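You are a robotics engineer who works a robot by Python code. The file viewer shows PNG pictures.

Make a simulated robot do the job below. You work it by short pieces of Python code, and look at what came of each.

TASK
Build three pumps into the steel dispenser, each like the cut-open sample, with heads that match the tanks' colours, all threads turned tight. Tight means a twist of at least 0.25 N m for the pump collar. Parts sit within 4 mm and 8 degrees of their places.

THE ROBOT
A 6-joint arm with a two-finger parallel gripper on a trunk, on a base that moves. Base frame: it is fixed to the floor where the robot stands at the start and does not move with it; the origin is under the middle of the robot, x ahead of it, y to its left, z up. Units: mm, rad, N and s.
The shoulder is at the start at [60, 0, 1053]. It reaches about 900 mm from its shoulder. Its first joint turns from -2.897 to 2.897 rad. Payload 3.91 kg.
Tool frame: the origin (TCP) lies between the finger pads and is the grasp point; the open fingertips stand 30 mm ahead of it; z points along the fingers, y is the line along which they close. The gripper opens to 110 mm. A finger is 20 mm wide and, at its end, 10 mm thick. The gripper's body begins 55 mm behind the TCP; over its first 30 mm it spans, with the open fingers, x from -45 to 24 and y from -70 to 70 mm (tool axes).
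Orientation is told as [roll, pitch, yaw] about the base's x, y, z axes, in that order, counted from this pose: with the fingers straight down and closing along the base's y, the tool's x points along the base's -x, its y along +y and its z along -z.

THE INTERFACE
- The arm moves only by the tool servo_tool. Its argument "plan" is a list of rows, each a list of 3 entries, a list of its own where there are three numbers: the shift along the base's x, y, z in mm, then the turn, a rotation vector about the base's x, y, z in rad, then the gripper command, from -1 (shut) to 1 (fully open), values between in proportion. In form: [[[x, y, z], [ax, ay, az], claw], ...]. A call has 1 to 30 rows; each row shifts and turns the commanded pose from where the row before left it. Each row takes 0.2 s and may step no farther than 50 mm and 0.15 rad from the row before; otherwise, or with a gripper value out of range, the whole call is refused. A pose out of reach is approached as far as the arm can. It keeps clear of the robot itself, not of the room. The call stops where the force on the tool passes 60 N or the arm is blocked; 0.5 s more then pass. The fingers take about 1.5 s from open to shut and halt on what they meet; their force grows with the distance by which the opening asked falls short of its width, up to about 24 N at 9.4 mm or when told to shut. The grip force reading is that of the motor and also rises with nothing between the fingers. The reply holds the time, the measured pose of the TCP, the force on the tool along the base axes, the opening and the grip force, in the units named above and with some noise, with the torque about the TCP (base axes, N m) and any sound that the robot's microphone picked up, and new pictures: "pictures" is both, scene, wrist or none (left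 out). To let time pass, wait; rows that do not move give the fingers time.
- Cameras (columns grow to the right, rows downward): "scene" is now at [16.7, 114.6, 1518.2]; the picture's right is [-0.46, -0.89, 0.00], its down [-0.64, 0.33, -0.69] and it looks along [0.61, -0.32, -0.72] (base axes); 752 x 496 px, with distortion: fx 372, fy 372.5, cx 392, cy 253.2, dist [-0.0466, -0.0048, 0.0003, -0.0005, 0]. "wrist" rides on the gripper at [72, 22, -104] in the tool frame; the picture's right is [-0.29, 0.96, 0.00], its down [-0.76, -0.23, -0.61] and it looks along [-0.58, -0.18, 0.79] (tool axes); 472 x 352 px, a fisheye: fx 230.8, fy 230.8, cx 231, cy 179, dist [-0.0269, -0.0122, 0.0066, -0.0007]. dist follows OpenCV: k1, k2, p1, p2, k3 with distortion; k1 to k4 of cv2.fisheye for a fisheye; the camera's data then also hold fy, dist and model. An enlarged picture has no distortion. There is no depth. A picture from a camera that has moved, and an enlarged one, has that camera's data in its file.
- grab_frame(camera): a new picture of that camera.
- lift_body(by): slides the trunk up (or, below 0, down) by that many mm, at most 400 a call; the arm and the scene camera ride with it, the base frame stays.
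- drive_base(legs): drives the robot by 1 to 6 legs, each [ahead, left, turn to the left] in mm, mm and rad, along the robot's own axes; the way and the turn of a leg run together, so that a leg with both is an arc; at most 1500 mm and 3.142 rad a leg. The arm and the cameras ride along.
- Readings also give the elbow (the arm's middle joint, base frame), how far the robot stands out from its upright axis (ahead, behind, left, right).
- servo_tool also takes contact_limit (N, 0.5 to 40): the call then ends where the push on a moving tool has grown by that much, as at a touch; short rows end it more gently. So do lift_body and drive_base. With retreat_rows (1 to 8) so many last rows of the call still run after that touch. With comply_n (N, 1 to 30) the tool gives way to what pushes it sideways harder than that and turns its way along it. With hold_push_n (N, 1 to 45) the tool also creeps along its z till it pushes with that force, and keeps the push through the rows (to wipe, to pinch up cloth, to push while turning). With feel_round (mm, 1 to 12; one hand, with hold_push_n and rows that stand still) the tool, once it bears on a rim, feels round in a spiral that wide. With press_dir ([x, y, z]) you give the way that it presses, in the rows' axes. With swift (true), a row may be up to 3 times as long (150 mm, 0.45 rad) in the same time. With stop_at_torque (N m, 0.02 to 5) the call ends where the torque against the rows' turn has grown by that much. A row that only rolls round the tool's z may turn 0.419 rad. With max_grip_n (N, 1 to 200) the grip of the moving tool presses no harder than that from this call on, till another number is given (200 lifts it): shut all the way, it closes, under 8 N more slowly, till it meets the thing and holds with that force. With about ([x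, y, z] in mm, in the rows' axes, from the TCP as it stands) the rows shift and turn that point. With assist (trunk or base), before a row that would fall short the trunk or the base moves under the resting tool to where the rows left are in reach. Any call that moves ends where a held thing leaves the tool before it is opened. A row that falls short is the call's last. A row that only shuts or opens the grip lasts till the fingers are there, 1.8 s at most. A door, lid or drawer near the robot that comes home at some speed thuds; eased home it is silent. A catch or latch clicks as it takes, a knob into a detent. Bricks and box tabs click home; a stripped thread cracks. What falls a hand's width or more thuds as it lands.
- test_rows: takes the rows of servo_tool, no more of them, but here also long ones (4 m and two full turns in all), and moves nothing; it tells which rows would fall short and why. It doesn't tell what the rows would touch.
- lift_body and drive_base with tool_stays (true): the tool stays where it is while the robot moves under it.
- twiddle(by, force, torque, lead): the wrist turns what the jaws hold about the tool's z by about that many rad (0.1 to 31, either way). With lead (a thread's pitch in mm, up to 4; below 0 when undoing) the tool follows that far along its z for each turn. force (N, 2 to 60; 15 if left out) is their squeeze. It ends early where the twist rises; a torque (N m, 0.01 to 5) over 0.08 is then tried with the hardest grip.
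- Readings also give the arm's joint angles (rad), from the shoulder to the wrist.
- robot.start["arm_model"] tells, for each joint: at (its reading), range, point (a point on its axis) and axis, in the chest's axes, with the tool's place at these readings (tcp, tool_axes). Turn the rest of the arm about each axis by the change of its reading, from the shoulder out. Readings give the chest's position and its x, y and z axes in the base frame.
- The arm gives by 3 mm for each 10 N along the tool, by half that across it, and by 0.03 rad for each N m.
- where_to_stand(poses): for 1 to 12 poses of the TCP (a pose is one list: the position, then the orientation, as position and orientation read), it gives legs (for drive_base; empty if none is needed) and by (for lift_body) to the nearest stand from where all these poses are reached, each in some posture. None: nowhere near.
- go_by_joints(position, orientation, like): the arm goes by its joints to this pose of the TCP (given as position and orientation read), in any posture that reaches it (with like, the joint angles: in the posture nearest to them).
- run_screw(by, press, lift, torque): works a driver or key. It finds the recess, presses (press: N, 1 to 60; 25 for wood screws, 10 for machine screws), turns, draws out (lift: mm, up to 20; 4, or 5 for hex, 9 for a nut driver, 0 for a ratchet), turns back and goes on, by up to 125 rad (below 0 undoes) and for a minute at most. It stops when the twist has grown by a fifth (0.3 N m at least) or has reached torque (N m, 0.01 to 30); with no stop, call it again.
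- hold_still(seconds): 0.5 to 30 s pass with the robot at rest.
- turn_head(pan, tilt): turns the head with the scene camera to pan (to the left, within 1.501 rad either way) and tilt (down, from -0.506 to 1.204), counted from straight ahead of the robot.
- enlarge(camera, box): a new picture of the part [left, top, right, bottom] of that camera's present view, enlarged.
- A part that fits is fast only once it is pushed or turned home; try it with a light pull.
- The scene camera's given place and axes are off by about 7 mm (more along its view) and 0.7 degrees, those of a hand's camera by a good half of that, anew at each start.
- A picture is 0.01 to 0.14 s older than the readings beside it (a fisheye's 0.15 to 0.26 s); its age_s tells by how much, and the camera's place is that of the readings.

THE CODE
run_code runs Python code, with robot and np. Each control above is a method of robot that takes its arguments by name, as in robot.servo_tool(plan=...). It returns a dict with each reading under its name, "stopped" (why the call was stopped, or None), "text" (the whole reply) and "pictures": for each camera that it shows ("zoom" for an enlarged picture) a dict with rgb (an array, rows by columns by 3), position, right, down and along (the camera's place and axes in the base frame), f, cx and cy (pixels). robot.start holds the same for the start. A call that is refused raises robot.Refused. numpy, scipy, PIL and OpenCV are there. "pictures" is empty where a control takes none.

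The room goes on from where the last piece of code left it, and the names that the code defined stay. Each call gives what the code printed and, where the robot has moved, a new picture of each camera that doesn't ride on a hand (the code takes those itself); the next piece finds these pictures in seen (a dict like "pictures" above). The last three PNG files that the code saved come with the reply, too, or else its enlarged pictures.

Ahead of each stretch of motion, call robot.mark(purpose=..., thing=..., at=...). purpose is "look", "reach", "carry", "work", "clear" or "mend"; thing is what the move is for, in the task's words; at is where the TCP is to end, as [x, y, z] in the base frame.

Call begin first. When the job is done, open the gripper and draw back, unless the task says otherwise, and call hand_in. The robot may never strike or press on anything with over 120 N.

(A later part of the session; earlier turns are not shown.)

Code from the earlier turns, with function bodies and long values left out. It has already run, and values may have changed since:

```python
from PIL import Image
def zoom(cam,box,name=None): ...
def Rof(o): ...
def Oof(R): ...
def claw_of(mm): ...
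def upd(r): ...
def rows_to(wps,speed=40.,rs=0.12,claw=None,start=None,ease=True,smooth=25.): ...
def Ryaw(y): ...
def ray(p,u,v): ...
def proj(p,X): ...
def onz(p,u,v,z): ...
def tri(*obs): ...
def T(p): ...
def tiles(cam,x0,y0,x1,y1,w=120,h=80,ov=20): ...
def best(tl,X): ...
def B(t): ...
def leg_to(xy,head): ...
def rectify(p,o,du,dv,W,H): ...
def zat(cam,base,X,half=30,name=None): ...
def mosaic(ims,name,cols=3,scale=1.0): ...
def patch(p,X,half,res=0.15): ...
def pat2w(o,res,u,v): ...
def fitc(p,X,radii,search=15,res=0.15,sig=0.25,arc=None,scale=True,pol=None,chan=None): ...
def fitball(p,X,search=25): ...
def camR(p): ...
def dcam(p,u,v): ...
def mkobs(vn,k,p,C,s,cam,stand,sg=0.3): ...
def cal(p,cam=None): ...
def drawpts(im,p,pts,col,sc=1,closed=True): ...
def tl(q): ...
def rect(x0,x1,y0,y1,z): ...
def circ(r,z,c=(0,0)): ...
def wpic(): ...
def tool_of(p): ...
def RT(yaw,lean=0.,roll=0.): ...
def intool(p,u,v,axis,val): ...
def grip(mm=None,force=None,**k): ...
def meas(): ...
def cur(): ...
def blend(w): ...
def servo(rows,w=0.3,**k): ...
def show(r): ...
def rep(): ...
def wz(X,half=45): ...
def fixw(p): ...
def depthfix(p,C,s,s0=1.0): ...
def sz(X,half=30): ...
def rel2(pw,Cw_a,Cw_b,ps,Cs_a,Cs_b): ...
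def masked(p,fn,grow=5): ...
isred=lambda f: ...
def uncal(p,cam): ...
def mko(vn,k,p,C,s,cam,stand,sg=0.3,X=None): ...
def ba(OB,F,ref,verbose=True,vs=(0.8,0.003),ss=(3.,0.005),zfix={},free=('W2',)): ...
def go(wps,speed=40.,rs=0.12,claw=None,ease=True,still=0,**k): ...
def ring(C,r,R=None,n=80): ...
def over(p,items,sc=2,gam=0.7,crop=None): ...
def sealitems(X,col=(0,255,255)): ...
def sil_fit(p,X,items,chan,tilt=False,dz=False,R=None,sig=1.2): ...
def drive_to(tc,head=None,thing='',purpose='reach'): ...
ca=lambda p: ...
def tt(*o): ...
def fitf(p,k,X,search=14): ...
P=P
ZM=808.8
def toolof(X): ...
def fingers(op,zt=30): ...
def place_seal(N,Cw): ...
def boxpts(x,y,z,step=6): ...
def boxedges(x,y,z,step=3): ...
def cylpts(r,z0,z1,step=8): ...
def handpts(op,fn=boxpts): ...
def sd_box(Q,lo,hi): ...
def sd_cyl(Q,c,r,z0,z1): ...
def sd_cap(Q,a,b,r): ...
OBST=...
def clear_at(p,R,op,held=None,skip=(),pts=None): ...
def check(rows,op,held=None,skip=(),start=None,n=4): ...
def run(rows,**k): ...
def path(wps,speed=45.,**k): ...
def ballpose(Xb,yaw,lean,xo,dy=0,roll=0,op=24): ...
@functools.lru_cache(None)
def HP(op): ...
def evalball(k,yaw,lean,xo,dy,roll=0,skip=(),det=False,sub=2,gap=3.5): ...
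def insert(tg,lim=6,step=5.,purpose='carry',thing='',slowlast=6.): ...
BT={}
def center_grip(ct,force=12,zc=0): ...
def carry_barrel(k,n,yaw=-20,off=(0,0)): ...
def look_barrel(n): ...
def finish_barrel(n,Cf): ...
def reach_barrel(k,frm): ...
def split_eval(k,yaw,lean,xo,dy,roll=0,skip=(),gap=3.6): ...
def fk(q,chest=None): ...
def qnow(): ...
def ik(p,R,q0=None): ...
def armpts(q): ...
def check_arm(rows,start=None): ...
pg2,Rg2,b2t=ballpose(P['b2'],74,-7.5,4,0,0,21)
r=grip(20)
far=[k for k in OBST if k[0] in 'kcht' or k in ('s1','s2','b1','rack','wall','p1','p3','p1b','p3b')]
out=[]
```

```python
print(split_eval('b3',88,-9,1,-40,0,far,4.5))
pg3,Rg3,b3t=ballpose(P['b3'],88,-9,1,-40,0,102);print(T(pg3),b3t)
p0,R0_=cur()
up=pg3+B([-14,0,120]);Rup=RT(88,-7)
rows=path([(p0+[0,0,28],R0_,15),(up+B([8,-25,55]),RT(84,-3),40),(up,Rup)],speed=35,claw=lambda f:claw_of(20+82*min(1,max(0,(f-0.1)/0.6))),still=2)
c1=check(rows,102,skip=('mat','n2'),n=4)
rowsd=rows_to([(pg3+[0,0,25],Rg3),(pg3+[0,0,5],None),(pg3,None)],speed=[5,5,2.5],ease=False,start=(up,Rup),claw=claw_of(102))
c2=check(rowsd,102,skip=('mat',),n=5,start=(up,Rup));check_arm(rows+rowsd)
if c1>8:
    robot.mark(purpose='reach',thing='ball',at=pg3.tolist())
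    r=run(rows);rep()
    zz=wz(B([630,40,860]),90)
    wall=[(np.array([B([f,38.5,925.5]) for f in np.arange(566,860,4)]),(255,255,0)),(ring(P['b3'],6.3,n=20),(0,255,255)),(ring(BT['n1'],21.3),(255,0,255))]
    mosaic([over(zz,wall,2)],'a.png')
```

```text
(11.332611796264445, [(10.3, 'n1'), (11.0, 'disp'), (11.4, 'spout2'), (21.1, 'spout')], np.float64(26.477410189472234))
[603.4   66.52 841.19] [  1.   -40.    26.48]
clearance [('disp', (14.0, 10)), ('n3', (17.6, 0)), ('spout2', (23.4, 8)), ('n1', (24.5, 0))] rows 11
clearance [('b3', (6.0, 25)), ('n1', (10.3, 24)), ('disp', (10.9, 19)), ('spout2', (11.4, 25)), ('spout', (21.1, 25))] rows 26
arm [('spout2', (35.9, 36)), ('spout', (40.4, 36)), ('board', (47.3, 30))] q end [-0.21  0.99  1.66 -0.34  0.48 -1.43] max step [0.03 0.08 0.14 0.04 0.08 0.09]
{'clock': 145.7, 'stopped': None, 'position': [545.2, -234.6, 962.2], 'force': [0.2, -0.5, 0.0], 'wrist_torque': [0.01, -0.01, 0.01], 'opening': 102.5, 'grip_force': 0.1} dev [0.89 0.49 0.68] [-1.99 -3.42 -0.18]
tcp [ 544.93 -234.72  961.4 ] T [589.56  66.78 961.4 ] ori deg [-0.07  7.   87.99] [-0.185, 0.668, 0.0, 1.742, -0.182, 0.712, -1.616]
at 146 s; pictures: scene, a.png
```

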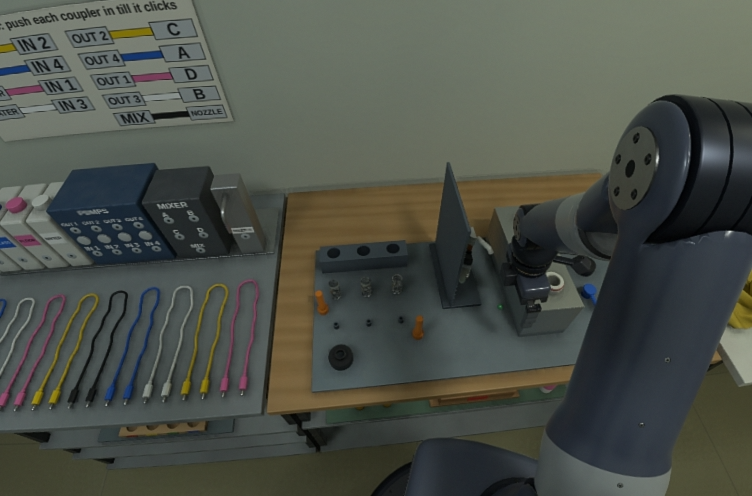

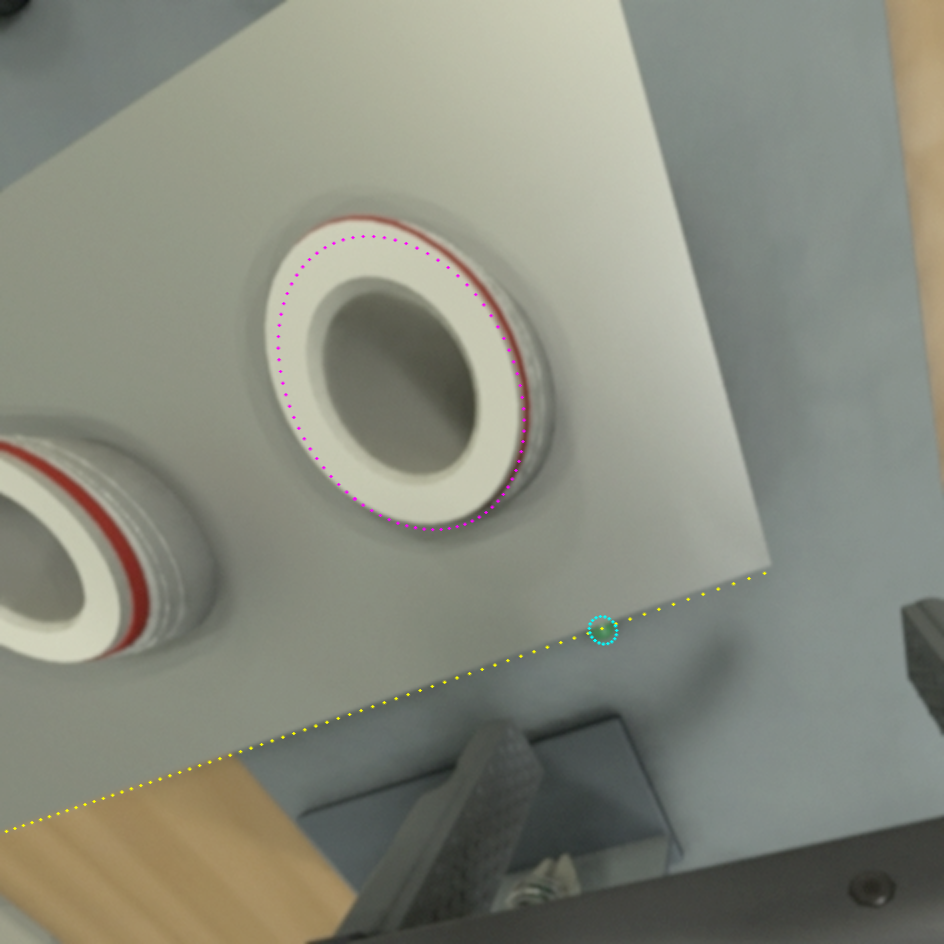

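```python
rowsd=rows_to([(pg3+[0,0,25],Rg3),(pg3+[0,0,5],None),(pg3,None)],speed=[5,5,2.5],ease=False)
r=run(rowsd,contact_limit=4);rep()
if not r['stopped']:
    zs=sz(B([620,60,830]),26);Image.fromarray(np.clip(255*(zs['rgb']/255.)**0.6,0,255).astype(np.uint8)).save('b.png')
    rows=[[[0,0,0],[0,0,0],claw_of(o)] for o in (90,78,66,54,42,30,20)]+[[[0,0,0],[0,0,0],-1.0]]
    r=run(rows,max_grip_n=10)
    zs=sz(B([605,60,830]),26);z=wz(cur()[0]+cur()[1]@[0,0,26],35)
    mosaic([np.clip(255*(q['rgb']/255.)**0.6,0,255).astype(np.uint8) for q in (zs,z)],'a.png')
```

```text
{'clock': 151.3, 'stopped': None, 'position': [557.0, -241.4, 840.8], 'force': [0.4, -0.6, -0.2], 'wrist_torque': [-0.03, 0.03, 0.01], 'opening': 102.5, 'grip_force': 0.0} dev [ 0.24 -0.33 -0.69] [ 0.56  3.79 -0.71]
tcp [ 556.89 -241.91  840.99] T [603.51  66.47 840.99] ori deg [ 0.06  9.03 88.  ] [-0.208, 0.993, 0.0, 1.663, -0.337, 0.487, -1.431]
{'clock': 157.4, 'stopped': None, 'position': [557.2, -241.8, 841.1], 'force': [0.4, 0.2, -0.3], 'wrist_torque': [-0.02, -0.02, 0.0], 'opening': 11.6, 'grip_force': 10.1} dev [-0.07  0.01  0.63] [-4.05 -1.42 -0.98]
at 157 s; pictures: scene, b.png, a.png
```

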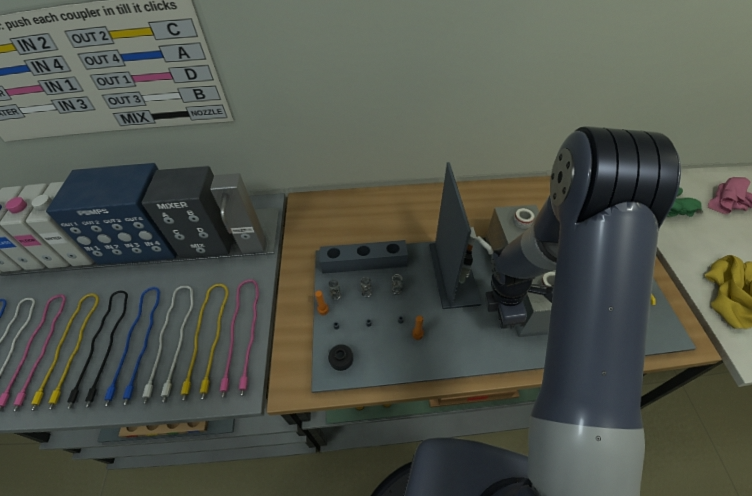

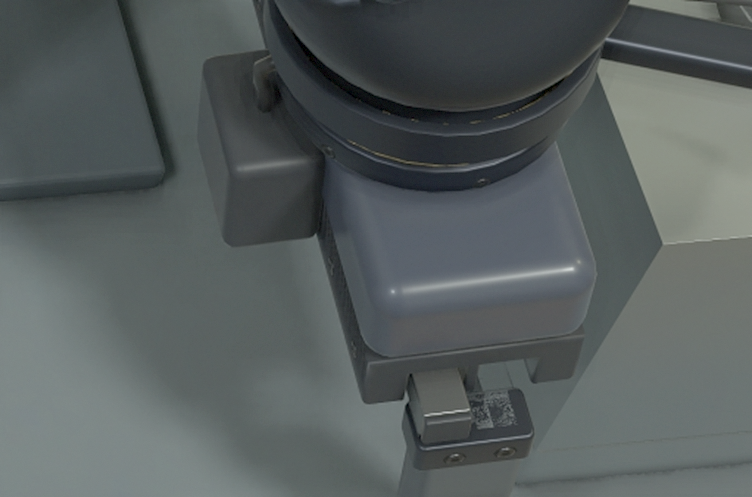

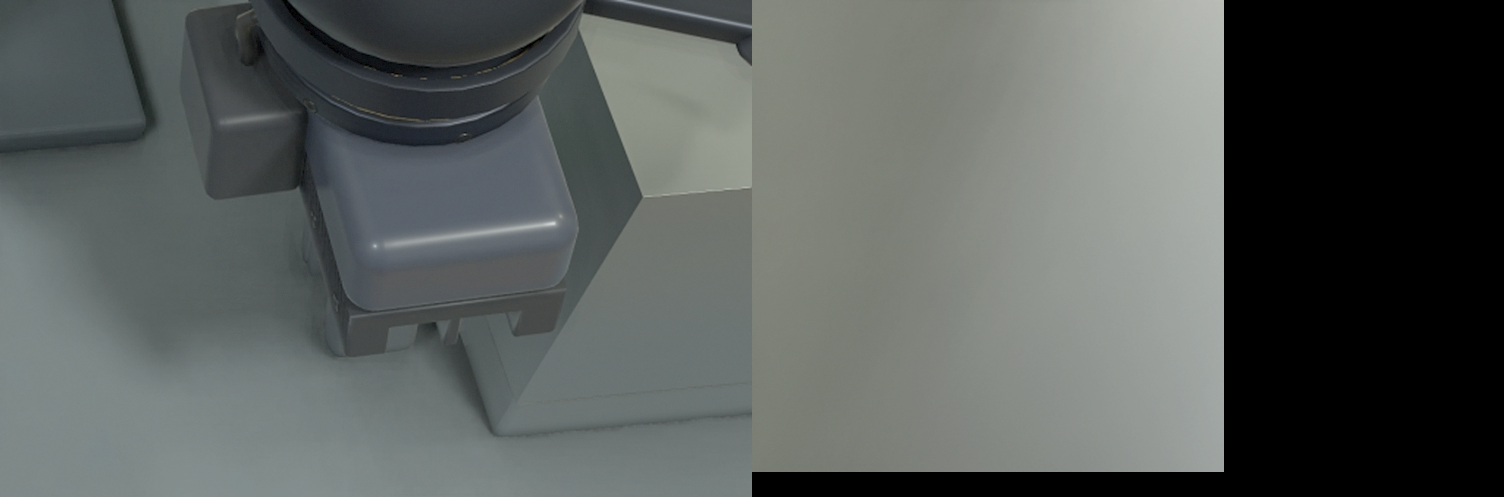

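```python
OBST.pop('b3',None)
p0,R0_=cur();Bt=BT['n1'];Rg=RT(55);tg=Bt+[0,0,34]-Rg@[1,0,0]
rows=path([(p0+B([-3,2,40]),R0_,20),(p0+B([-12,0,165]),RT(80,-4),30),(tg+[0,0,22],Rg,20),(tg,None)],speed=25,still=2)
if check(rows,12,skip=('mat',),n=5)>2.5:
    robot.mark(purpose='carry',thing='ball',at=tg.tolist())
    r=run(rows);pt,Rt=cur()
    z=wz(Bt,45);zs=sz(Bt,22)
    its=[(ring(Bt,21.3),(0,255,255)),(ring(Bt,15.5),(0,255,255))]
    mosaic([over(z,its,1.4),over(zs,its,1.2)],'a.png')
    C,rr,ov=fitball(z,pt+Rt@[1,0,26],12);print(toolof(C))
```

```text
clearance [('n1', (3.3, 14)), ('disp', (11.3, 0)), ('spout2', (12.1, 0)), ('spout', (21.9, 0)), ('sample', (44.8, 1))] rows 15
{'clock': 160.5, 'stopped': None, 'position': [531.2, -321.4, 986.7], 'force': [0.2, -0.1, 0.0], 'wrist_torque': [-0.03, 0.0, 0.01], 'opening': 11.6, 'grip_force': 9.8} dev [ 0.5  -0.74 -0.25] [-2.33 -2.01 -1.49]
[ 1.63 -0.66 26.22]
at 161 s; pictures: scene, a.png
```

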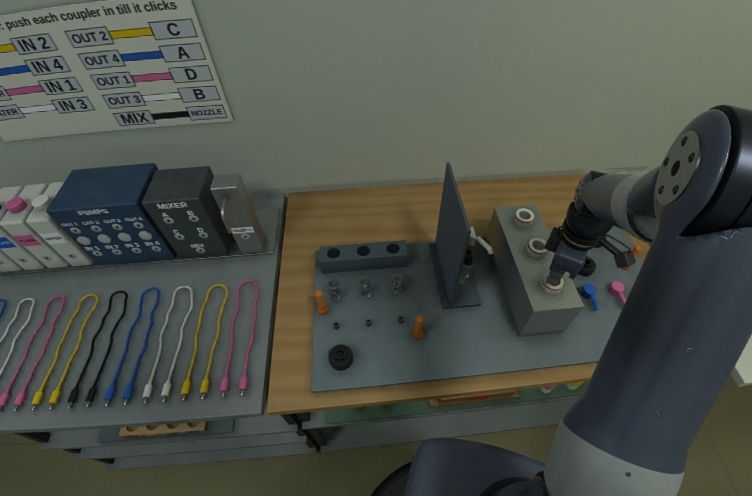

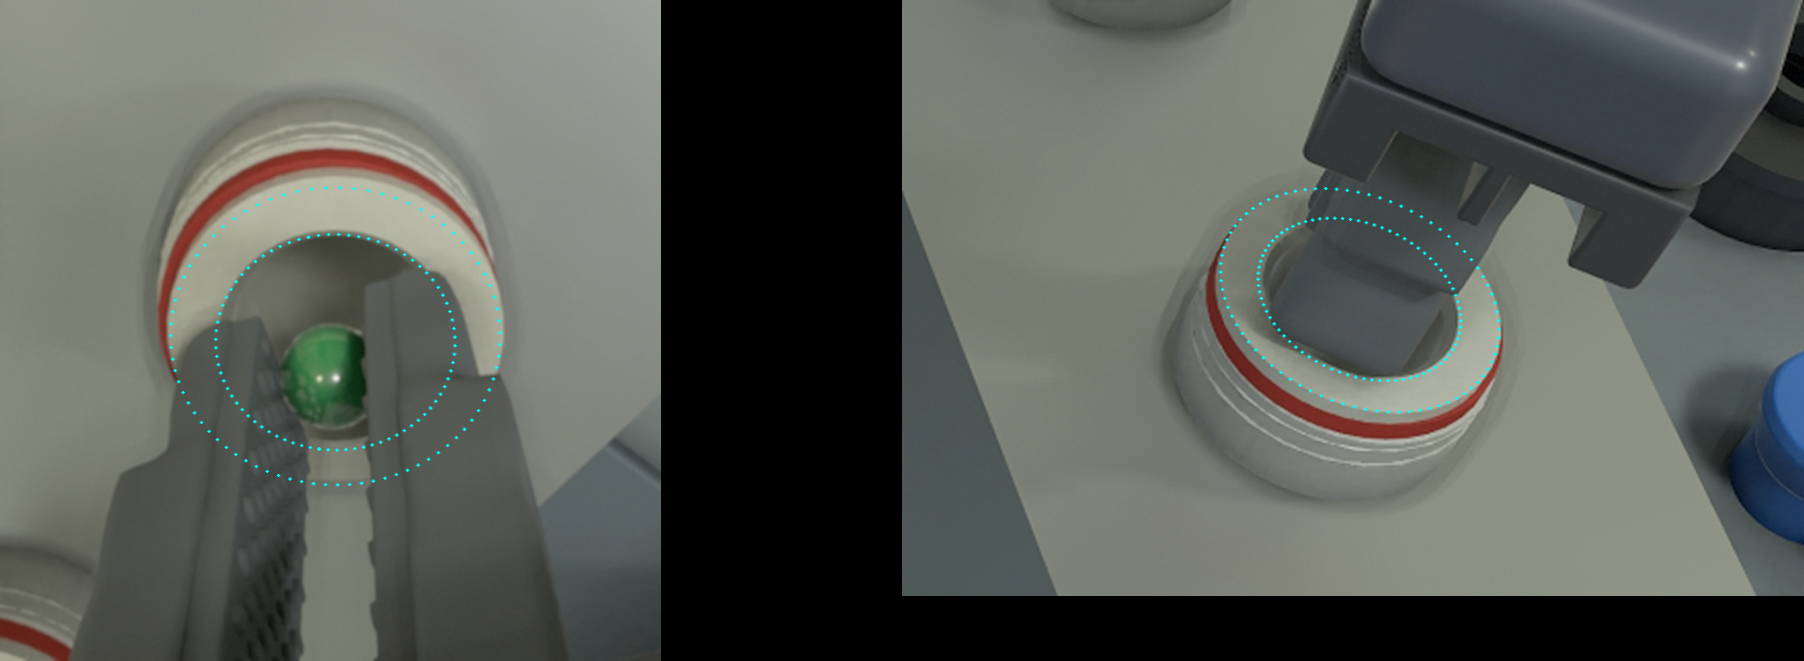

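```python
robot.mark(purpose='clear',thing='ball',at=r['position'])
r=grip(24);print(r.get('heard'))
def reach_spring(k,frm,yaw=0):
    p0,R0_=cur();tg=P[k]+[0,0,17]+B([0.5,0,0])
    rows=path([(p0+[0,0,35],R0_),(B([575,75,1015]),None,60),(B([580,260,970]),None,70),(tg+[0,0,55],RT(yaw)),(tg,None)],claw=claw_of(42),still=2)
    if check(rows,42,skip=(frm,))<4: return
    robot.mark(purpose='reach',thing='spring',at=tg.tolist())
    r=run(rows)
    z=wz(P[k],42);zs=sz(P[k],22)
    C,s,ov=fitc(z,P[k],[10.6,12.0],4,pol=[1,-1]);print(toolof(C),s)
    its=[(ring(C,12),(0,255,255)),(ring(np.r_[C[:2],ZM],12),(255,255,0))]
    mosaic([over(z,its,1.5),over(zs,its,1.3)],'a.png');return toolof(C)
ct=reach_spring('s3','n1')
```

```text
{'clock': 161.4, 'stopped': None, 'position': [530.7, -321.9, 986.5], 'force': [-0.2, 0.5, 0.3], 'wrist_torque': [0.0, 0.01, -0.01], 'opening': 23.9, 'grip_force': 0.1} dev [-0.34 -1.57 -0.2 ] [-1.43  0.23 -0.7 ]
thud
clearance [('s3', (8.5, 13)), ('board', (26.4, 8)), ('s2', (26.8, 16)), ('disp', (36.8, 0))] rows 17
{'clock': 165.0, 'stopped': None, 'position': [771.6, -93.2, 877.2], 'force': [0.4, -0.4, 0.7], 'wrist_torque': [0.02, -0.01, 0.0], 'opening': 41.7, 'grip_force': 0.1} dev [ 0.52  0.12 -0.85] [-1.42 -0.2   1.5 ]
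[-2.55 -1.55 16.75] 1.0262868656396724
at 165 s; pictures: scene, a.png
```

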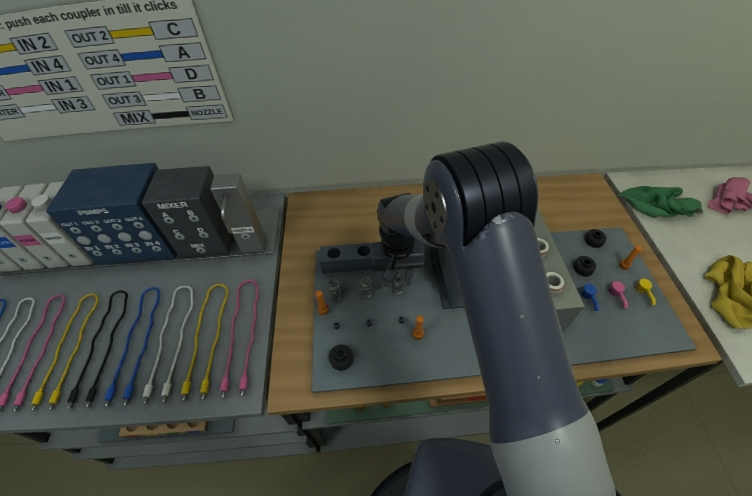

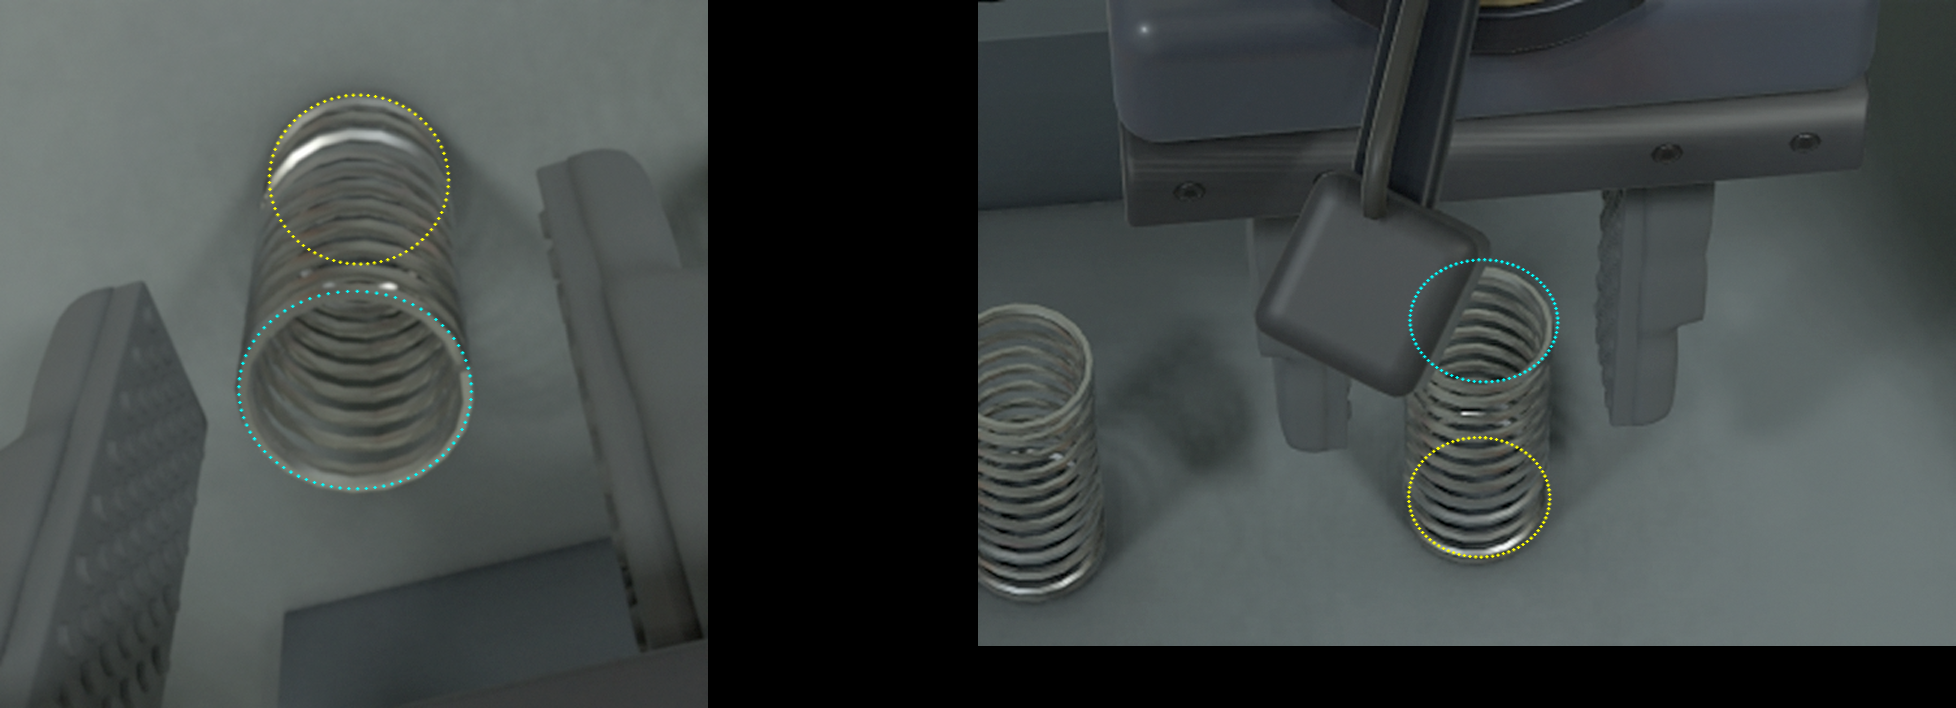

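```python
heldspr=cylpts(12,17,70)
def carry_spring(k,n,yaw=-20,off=(0,0)):
    OBST.pop(k,None)
    p0,R0_=cur();Bt=BT[n];Rg=RT(yaw);tg=np.r_[Bt[:2]-(Rg@[off[0],off[1],0])[:2],Bt[2]+70+9]
    rows=path([(p0+[0,0,75],R0_,40),(B([580,265,1000]),None,70),(B([575,80,1050]),None,70),(tg+[0,0,15],Rg,20),(tg,None)],still=2)
    if check(rows,24,heldspr,skip=('mat',n))<4: return
    robot.mark(purpose='carry',thing='spring',at=(Bt+[0,0,32]).tolist())
    r=run(rows);rep()
def look_spring(n):
    pt,Rt=cur();Bt=BT[n]
    z=wz(pt+Rt@[0,0,50],45);zs=sz(pt+Rt@[0,0,60],26)
    C,s,ov=fitc(z,pt+Rt@[0,0,16.8],[10.6,12.0],4,pol=[1,-1]);print('top',toolof(C),s)
    Cb,s,ov=fitc(z,Bt,[21.3],3,arc=(0,360),scale=False);print('barrel by wrist',T(Cb)-T(Bt),' spring-barrel',T(C)-T(Bt))
    its=[(ring(C,12),(0,255,255)),(ring(C-[0,0,53],12),(255,255,0)),(ring(Bt,21.3),(255,0,255)),(ring(Bt,15.5),(255,0,255))]
    mosaic([over(z,its,1.7),over(zs,its,1.6)[:,200:1000]],'a.png');return C
r=center_grip([-2.0,-1.5],8)
carry_spring('s3','n3')
Cs_=look_spring('n3')
```

```text
{'clock': 166.9, 'stopped': None, 'position': [772.3, -94.4, 878.6], 'force': [0.0, -0.1, 0.8], 'wrist_torque': [0.03, 0.0, -0.02], 'opening': 24.3, 'grip_force': 6.5} dev [ 0.35  2.15 -0.36] [-3.78  0.83  1.01]
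clearance [('n2', (24.4, 13)), ('p2', (30.8, 4)), ('board', (31.2, 7)), ('disp', (35.8, 19))] rows 20
{'clock': 171.0, 'stopped': None, 'position': [693.1, -415.9, 1031.0], 'force': [-0.1, 0.4, 0.9], 'wrist_torque': [0.0, -0.02, 0.04], 'opening': 24.3, 'grip_force': 6.5} dev [-0.33 -0.79 -0.79] [ 3.81 -1.66  1.02]
tcp [ 693.54 -414.87 1031.56] T [ 808.    -15.83 1031.56] ori deg [  0.06   0.03 -19.98] [-0.091, 1.124, 0.0, 0.593, 0.005, 1.424, 0.037]
top [ 2.82  1.17 16.8 ] 1.0036766518752656
barrel by wrist [-0.59  0.31  0.  ]  spring-barrel [-2.22  1.83 61.96]
at 171 s; pictures: scene, a.png
```

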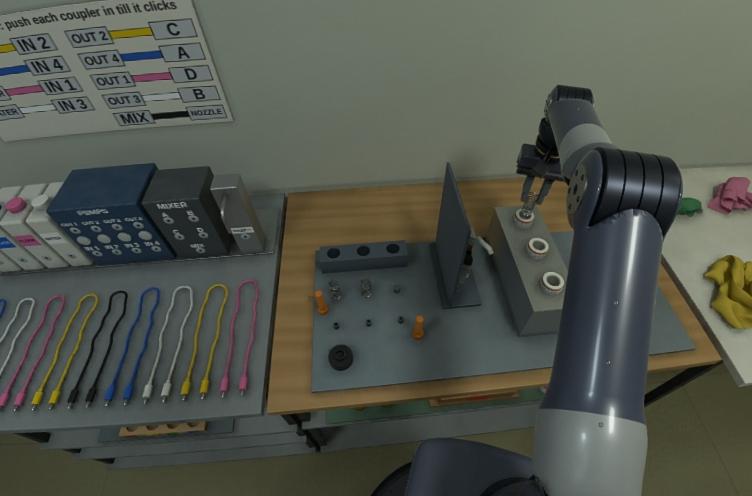

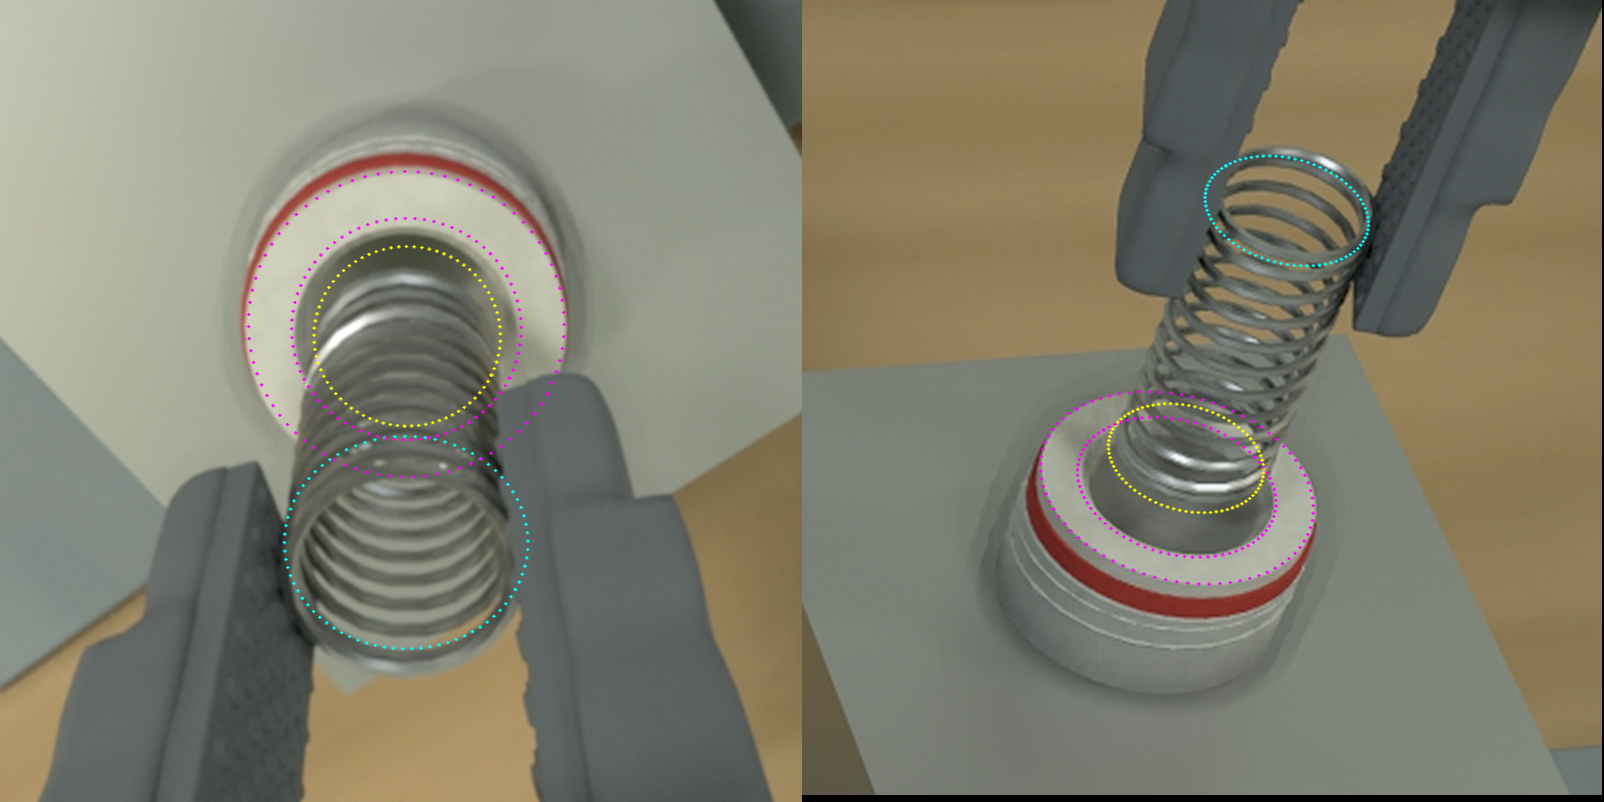

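```python
def look_spring(n,xo):
    pt,Rt=cur();Bt=BT[n]
    z=wz(pt+Rt@[0,0,50],45);zs=sz(pt+Rt@[0,0,60],26)
    C=pt+Rt@[xo,0,16.8]
    Cb,s,ov=fitc(z,Bt,[21.3],3,arc=(0,360),scale=False);print('barrel by wrist',T(Cb)-T(Bt),' spring-barrel',T(C)-T(Bt))
    its=[(ring(C,12.2),(0,255,255)),(ring(C-[0,0,53],12.2),(255,255,0)),(ring(Bt,21.3),(255,0,255)),(ring(Bt,15.5),(255,0,255))]
    mosaic([over(z,its,1.7),over(zs,its,1.6)[:,200:1000]],'a.png');return C
Cs_=look_spring('n3',-0.3)
```

```text
barrel by wrist [-0.59  0.31  0.  ]  spring-barrel [ 0.31 -0.34 61.96]
at 171 s; pictures: a.png
```

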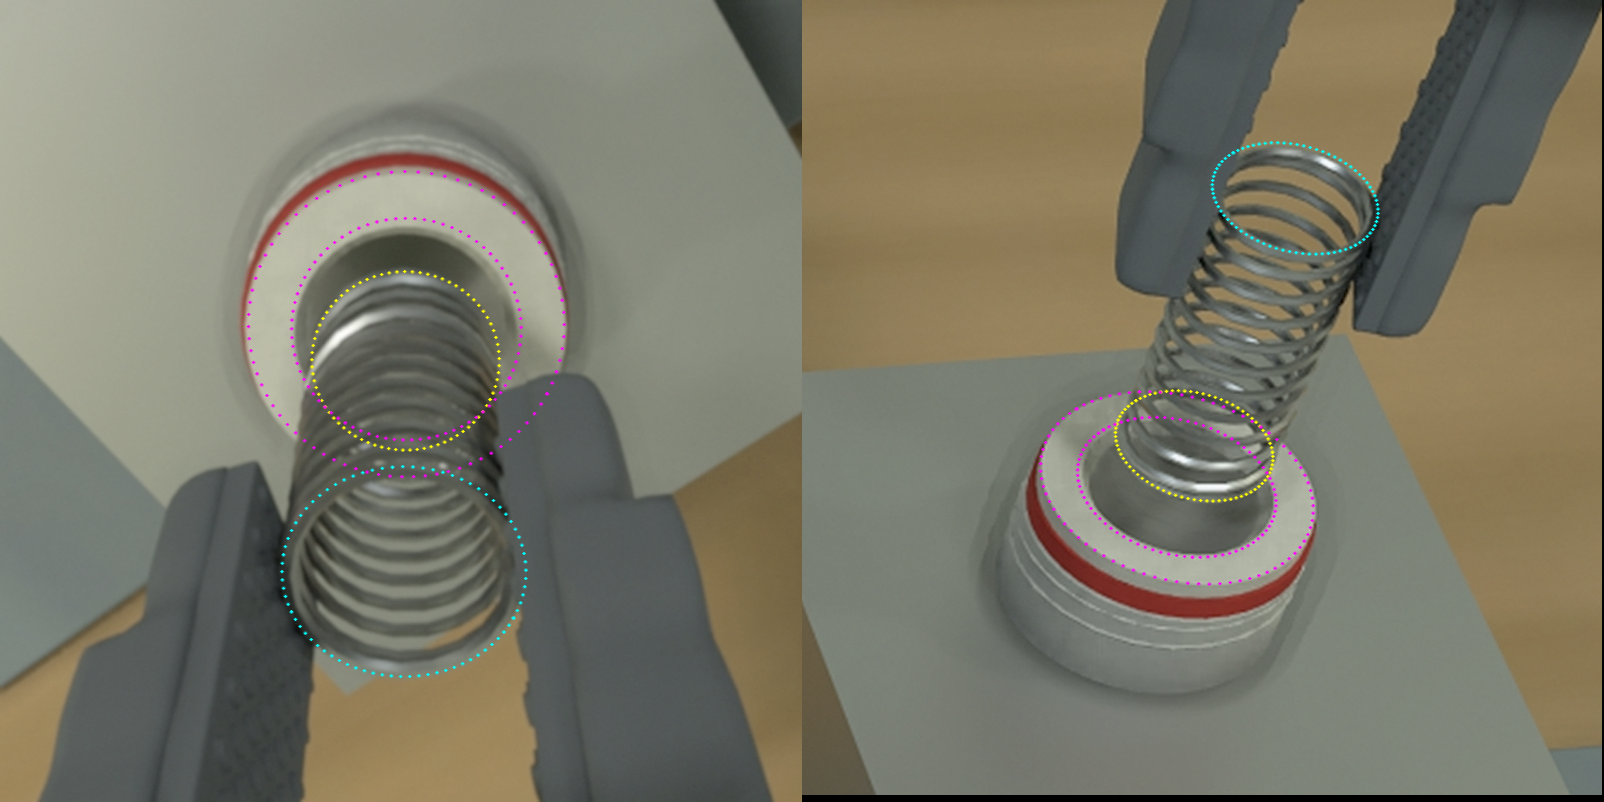

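```python
def finish_spring(n,C,corr=(0,0)):
    pt,Rt=cur();Bt=BT[n]
    r=insert(np.r_[(pt+Bt-C+B([corr[0],corr[1],0]))[:2],Bt[2]+32],lim=3,thing='spring')
    if r['position'][2]>Bt[2]+35: print('not down');return False
    robot.mark(purpose='clear',thing='spring',at=r['position'])
    r=run([[[0,0,0],[0,0,0],claw_of(42)],[[0,0,0],[0,0,0],claw_of(42)]]);print(r.get('heard'))
    z=wz(Bt,45);zs=sz(Bt,22)
    mosaic([np.clip(255*(q['rgb']/255.)**0.7,0,255).astype(np.uint8) for q in (z,zs)],'b.png');return True
ok=finish_spring('n3',Cs_,(-0.3,0.15))
```

```text
{'clock': 173.9, 'stopped': None, 'position': [693.6, -415.1, 983.6], 'force': [-0.3, 0.0, -0.3], 'wrist_torque': [-0.02, -0.01, 0.02], 'opening': 24.3, 'grip_force': 6.1} dev [-0.85 -0.48 -0.5 ] [ 1.91 -2.43  0.06]
{'clock': 174.9, 'stopped': None, 'position': [693.8, -414.9, 985.5], 'force': [0.1, -0.2, 0.0], 'wrist_torque': [0.0, 0.0, 0.01], 'opening': 42.1, 'grip_force': 0.1} dev [ 0.73 -0.18  0.15] [ 3.05 -1.29  0.59]
None
at 175 s; pictures: scene, b.png
```

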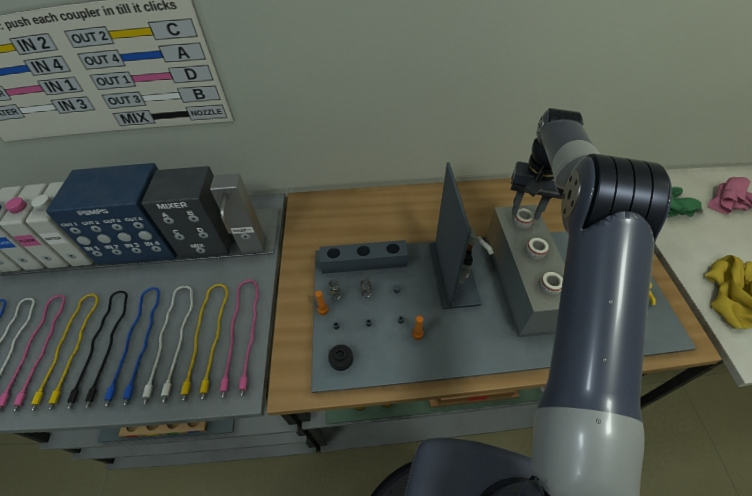

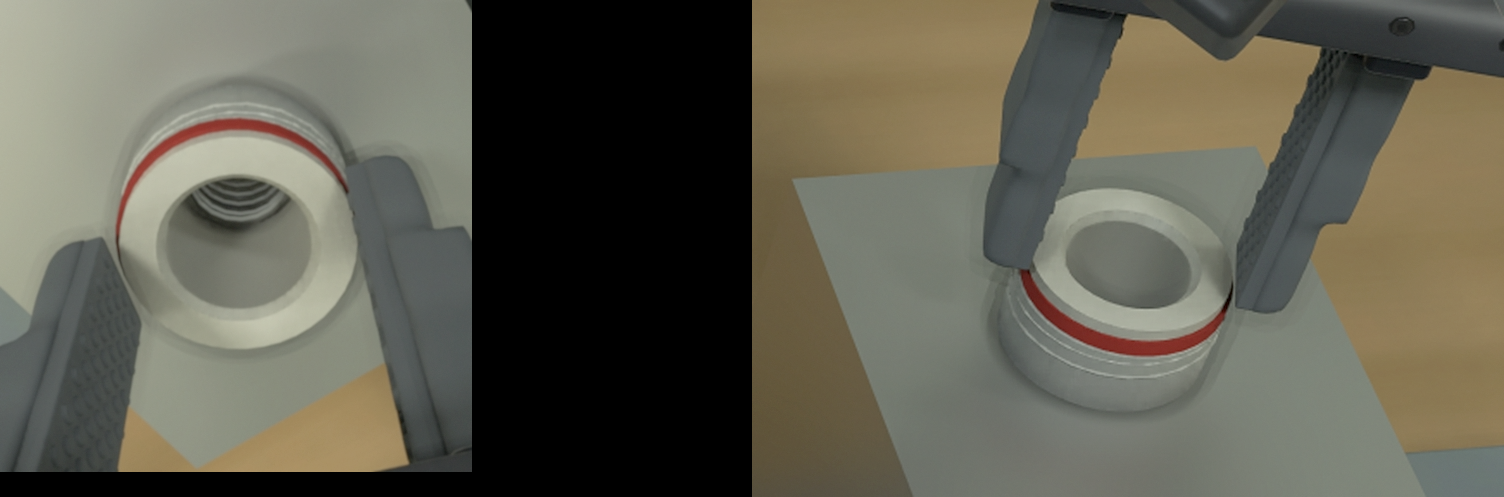

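```python
z=wz(BT['n3'],45)
mosaic([over(z,[(ring(BT['n3']-[0,0,34],12),(0,255,255))],1.6)],'b.png')
def reach_spring(k,frm,yaw=0):
    p0,R0_=cur();tg=P[k]+[0,0,17]+B([2.3,-1.0,0])
    rows=path([(p0+[0,0,35],R0_),(B([575,75,1015]),None,60),(B([580,270,975]),None,80),(tg+[0,0,60],RT(yaw)),(tg,None)],claw=claw_of(42),still=2)
    if check(rows,42,skip=(frm,))<4: return
    robot.mark(purpose='reach',thing='spring',at=tg.tolist())
    r=run(rows)
    z=wz(P[k],42);zs=sz(P[k],22)
    C,s,ov=fitc(z,P[k]+B([2.3,-1.0,0]),[10.9,12.3],2,pol=[1,-1],scale=False);print(toolof(C),s)
    its=[(ring(C,12.2),(0,255,255)),(ring(np.r_[C[:2],ZM],12.2),(255,255,0))]
    mosaic([over(z,its,1.5),over(zs,its,1.3)],'a.png');return toolof(C)
ct=reach_spring('s2','n3')
```

```text
clearance [('s2', (7.6, 17)), ('spout2', (27.7, 6)), ('s1', (27.7, 18)), ('board', (31.3, 9))] rows 21
{'clock': 179.2, 'stopped': None, 'position': [808.1, -30.1, 879.6], 'force': [-0.5, 0.2, 0.2], 'wrist_torque': [0.02, 0.0, -0.01], 'opening': 42.1, 'grip_force': 0.1} dev [-0.3   0.19  0.46] [-0.5  -1.95 -4.61]
[ 0.37  0.94 17.14] 1
at 179 s; pictures: scene, b.png, a.png
```

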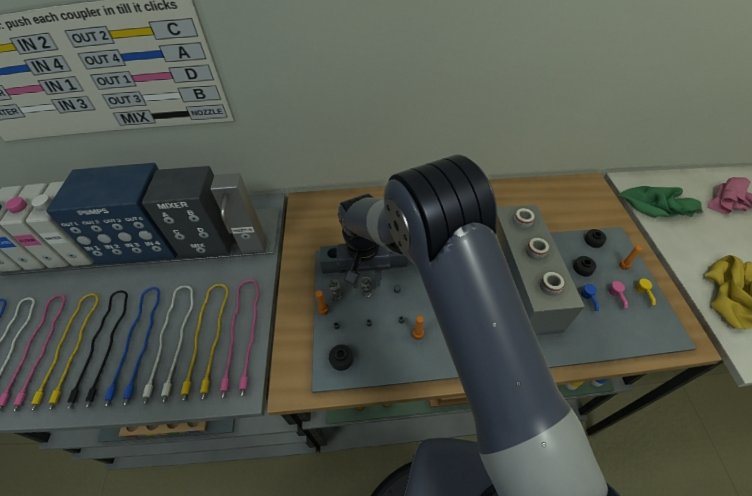

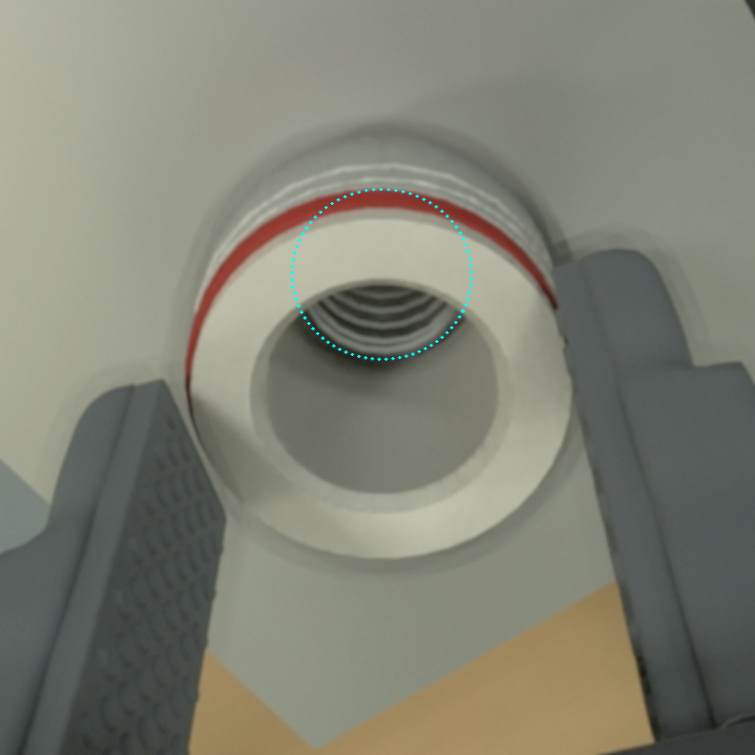

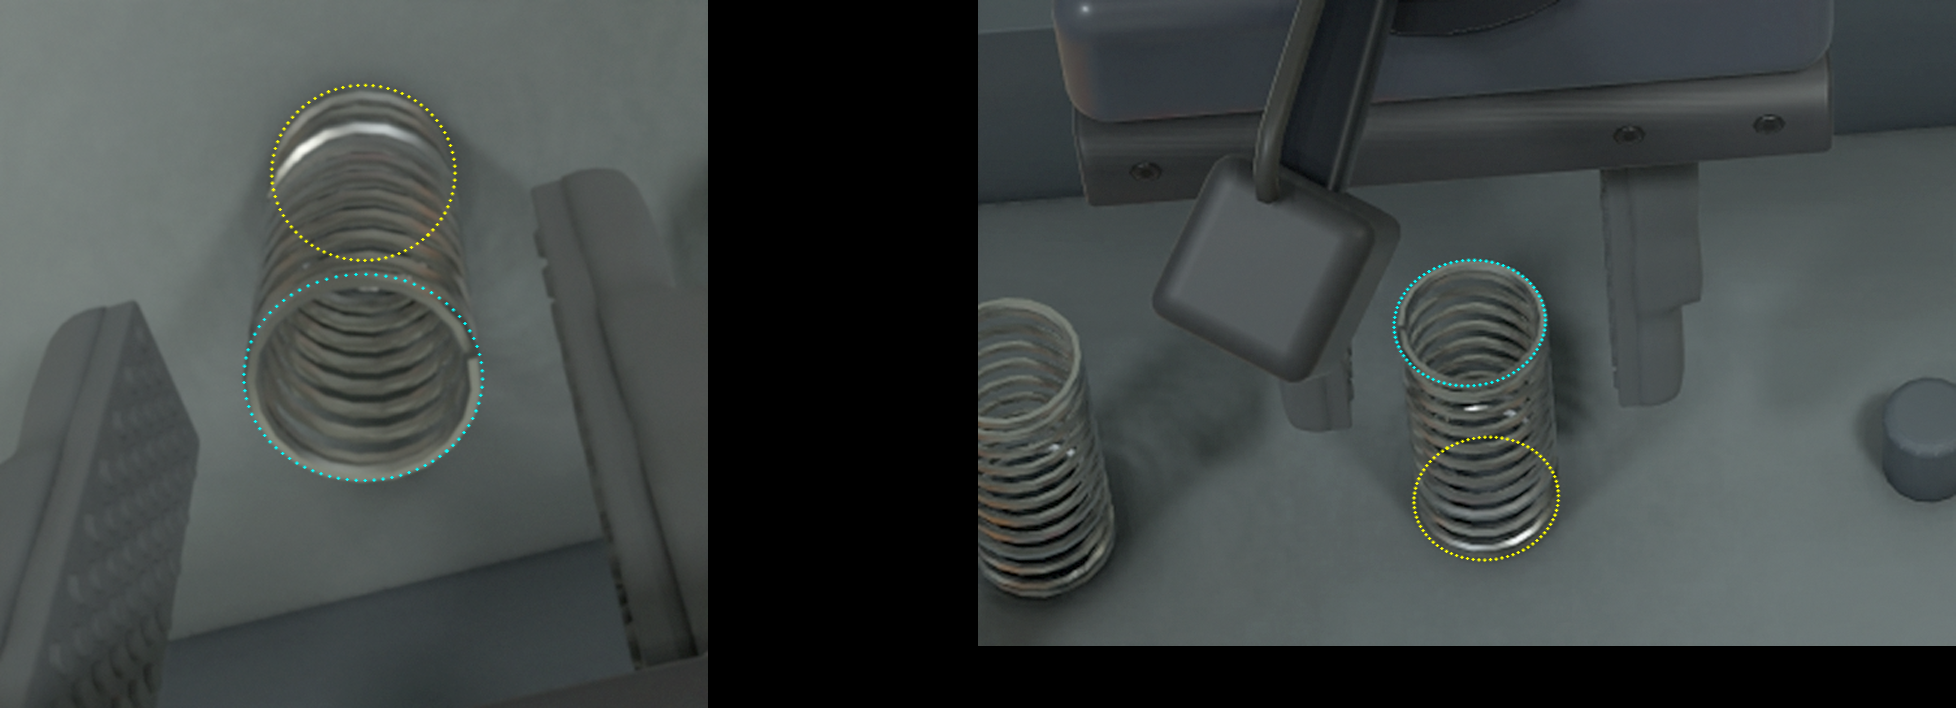

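```python
r=center_grip(ct,8)
carry_spring('s2','n2',off=(0.2,0))
Cs_=look_spring('n2',0.2)
```

```text
{'clock': 181.4, 'stopped': None, 'position': [807.6, -30.4, 879.9], 'force': [-0.1, -0.1, 1.0], 'wrist_torque': [-0.06, 0.03, 0.02], 'opening': 24.3, 'grip_force': 7.6} dev [-1.02 -0.35  0.74] [ 0.66 -2.25 -2.3 ]
clearance [('board', (31.2, 8)), ('n1', (31.8, 12)), ('p2', (34.2, 5)), ('disp', (35.8, 18))] rows 19
{'clock': 185.3, 'stopped': None, 'position': [611.4, -369.5, 1032.4], 'force': [-0.4, -0.8, 0.2], 'wrist_torque': [0.0, 0.03, -0.01], 'opening': 24.3, 'grip_force': 7.4} dev [-0.25  0.47 -0.04] [5.08 0.87 4.52]
tcp [ 611.17 -368.81 1031.78] T [ 713.63  -16.73 1031.78] ori deg [  0.04   0.08 -19.92] [-0.04, 0.857, 0.0, 1.1, 0.002, 1.187, -0.019]
barrel by wrist [-1.36  0.07  0.  ]  spring-barrel [-0.15  0.1  62.19]
at 185 s; pictures: scene, a.png
```

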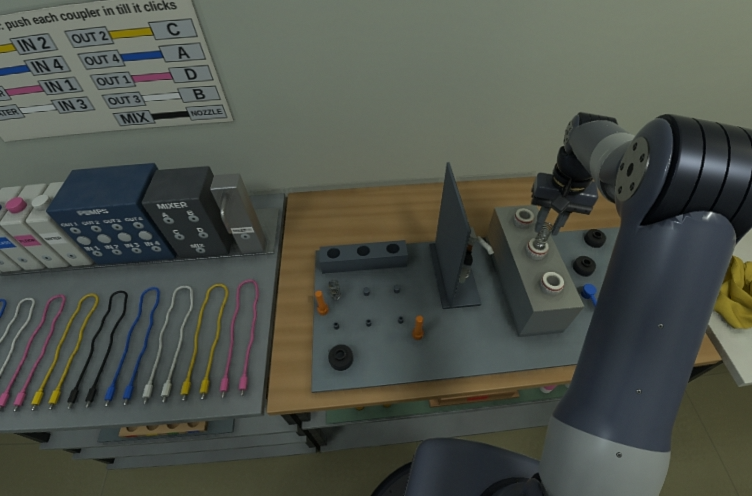

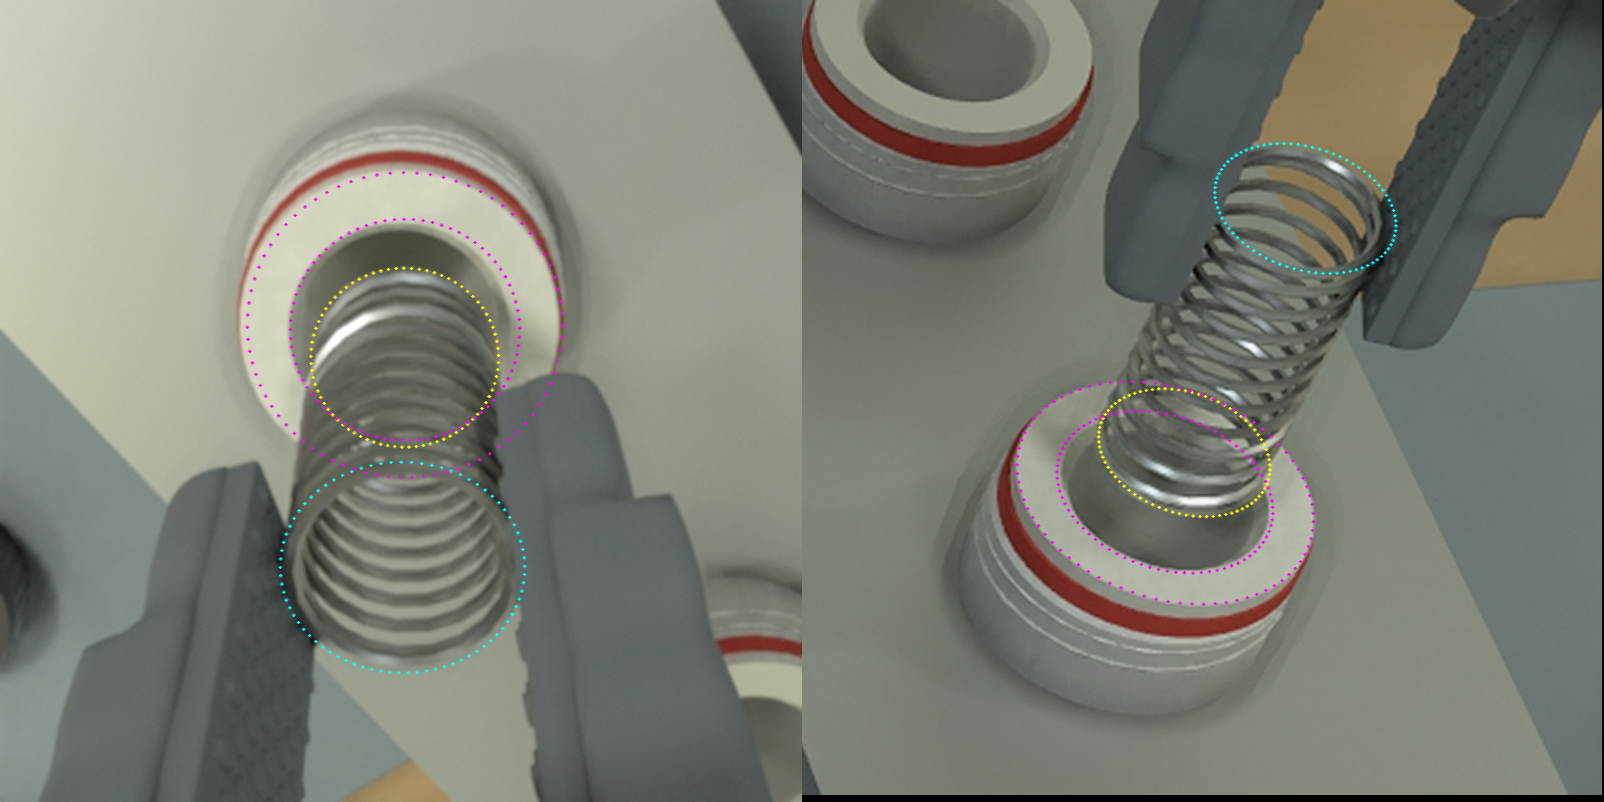

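```python
def spring_depth(n):
    z=wz(BT[n],45);mosaic([over(z,[(ring(BT[n]-[0,0,34],12),(0,255,255))],1.4)],'b.png')
if finish_spring('n2',Cs_,(-0.6,0)):
    spring_depth('n2')
    ct=reach_spring('s1','n2',yaw=10)
```

```text
{'clock': 188.0, 'stopped': None, 'position': [610.1, -369.7, 985.4], 'force': [0.6, 0.6, -0.2], 'wrist_torque': [0.01, -0.06, 0.0], 'opening': 24.3, 'grip_force': 6.8} dev [ 0.15 -0.43 -0.21] [2.81 0.04 4.7 ]
{'clock': 189.0, 'stopped': None, 'position': [610.0, -370.0, 985.7], 'force': [-0.5, 0.1, 1.1], 'wrist_torque': [-0.02, 0.05, 0.04], 'opening': 42.0, 'grip_force': 0.0} dev [-0.79 -0.29  0.28] [-1.96 -5.29  2.46]
None
clearance [('s1', (7.2, 17)), ('p1', (16.6, 20)), ('p1b', (26.5, 18)), ('board', (31.8, 7))] rows 21
{'clock': 193.3, 'stopped': None, 'position': [846.2, 36.0, 878.5], 'force': [0.0, 0.3, 0.6], 'wrist_torque': [0.01, -0.01, 0.01], 'opening': 42.0, 'grip_force': 0.0} dev [1.07 0.88 0.06] [-1.31  3.1  -4.66]
[-0.13  0.27 17.02] 1
at 193 s; pictures: scene, b.png, a.png
```

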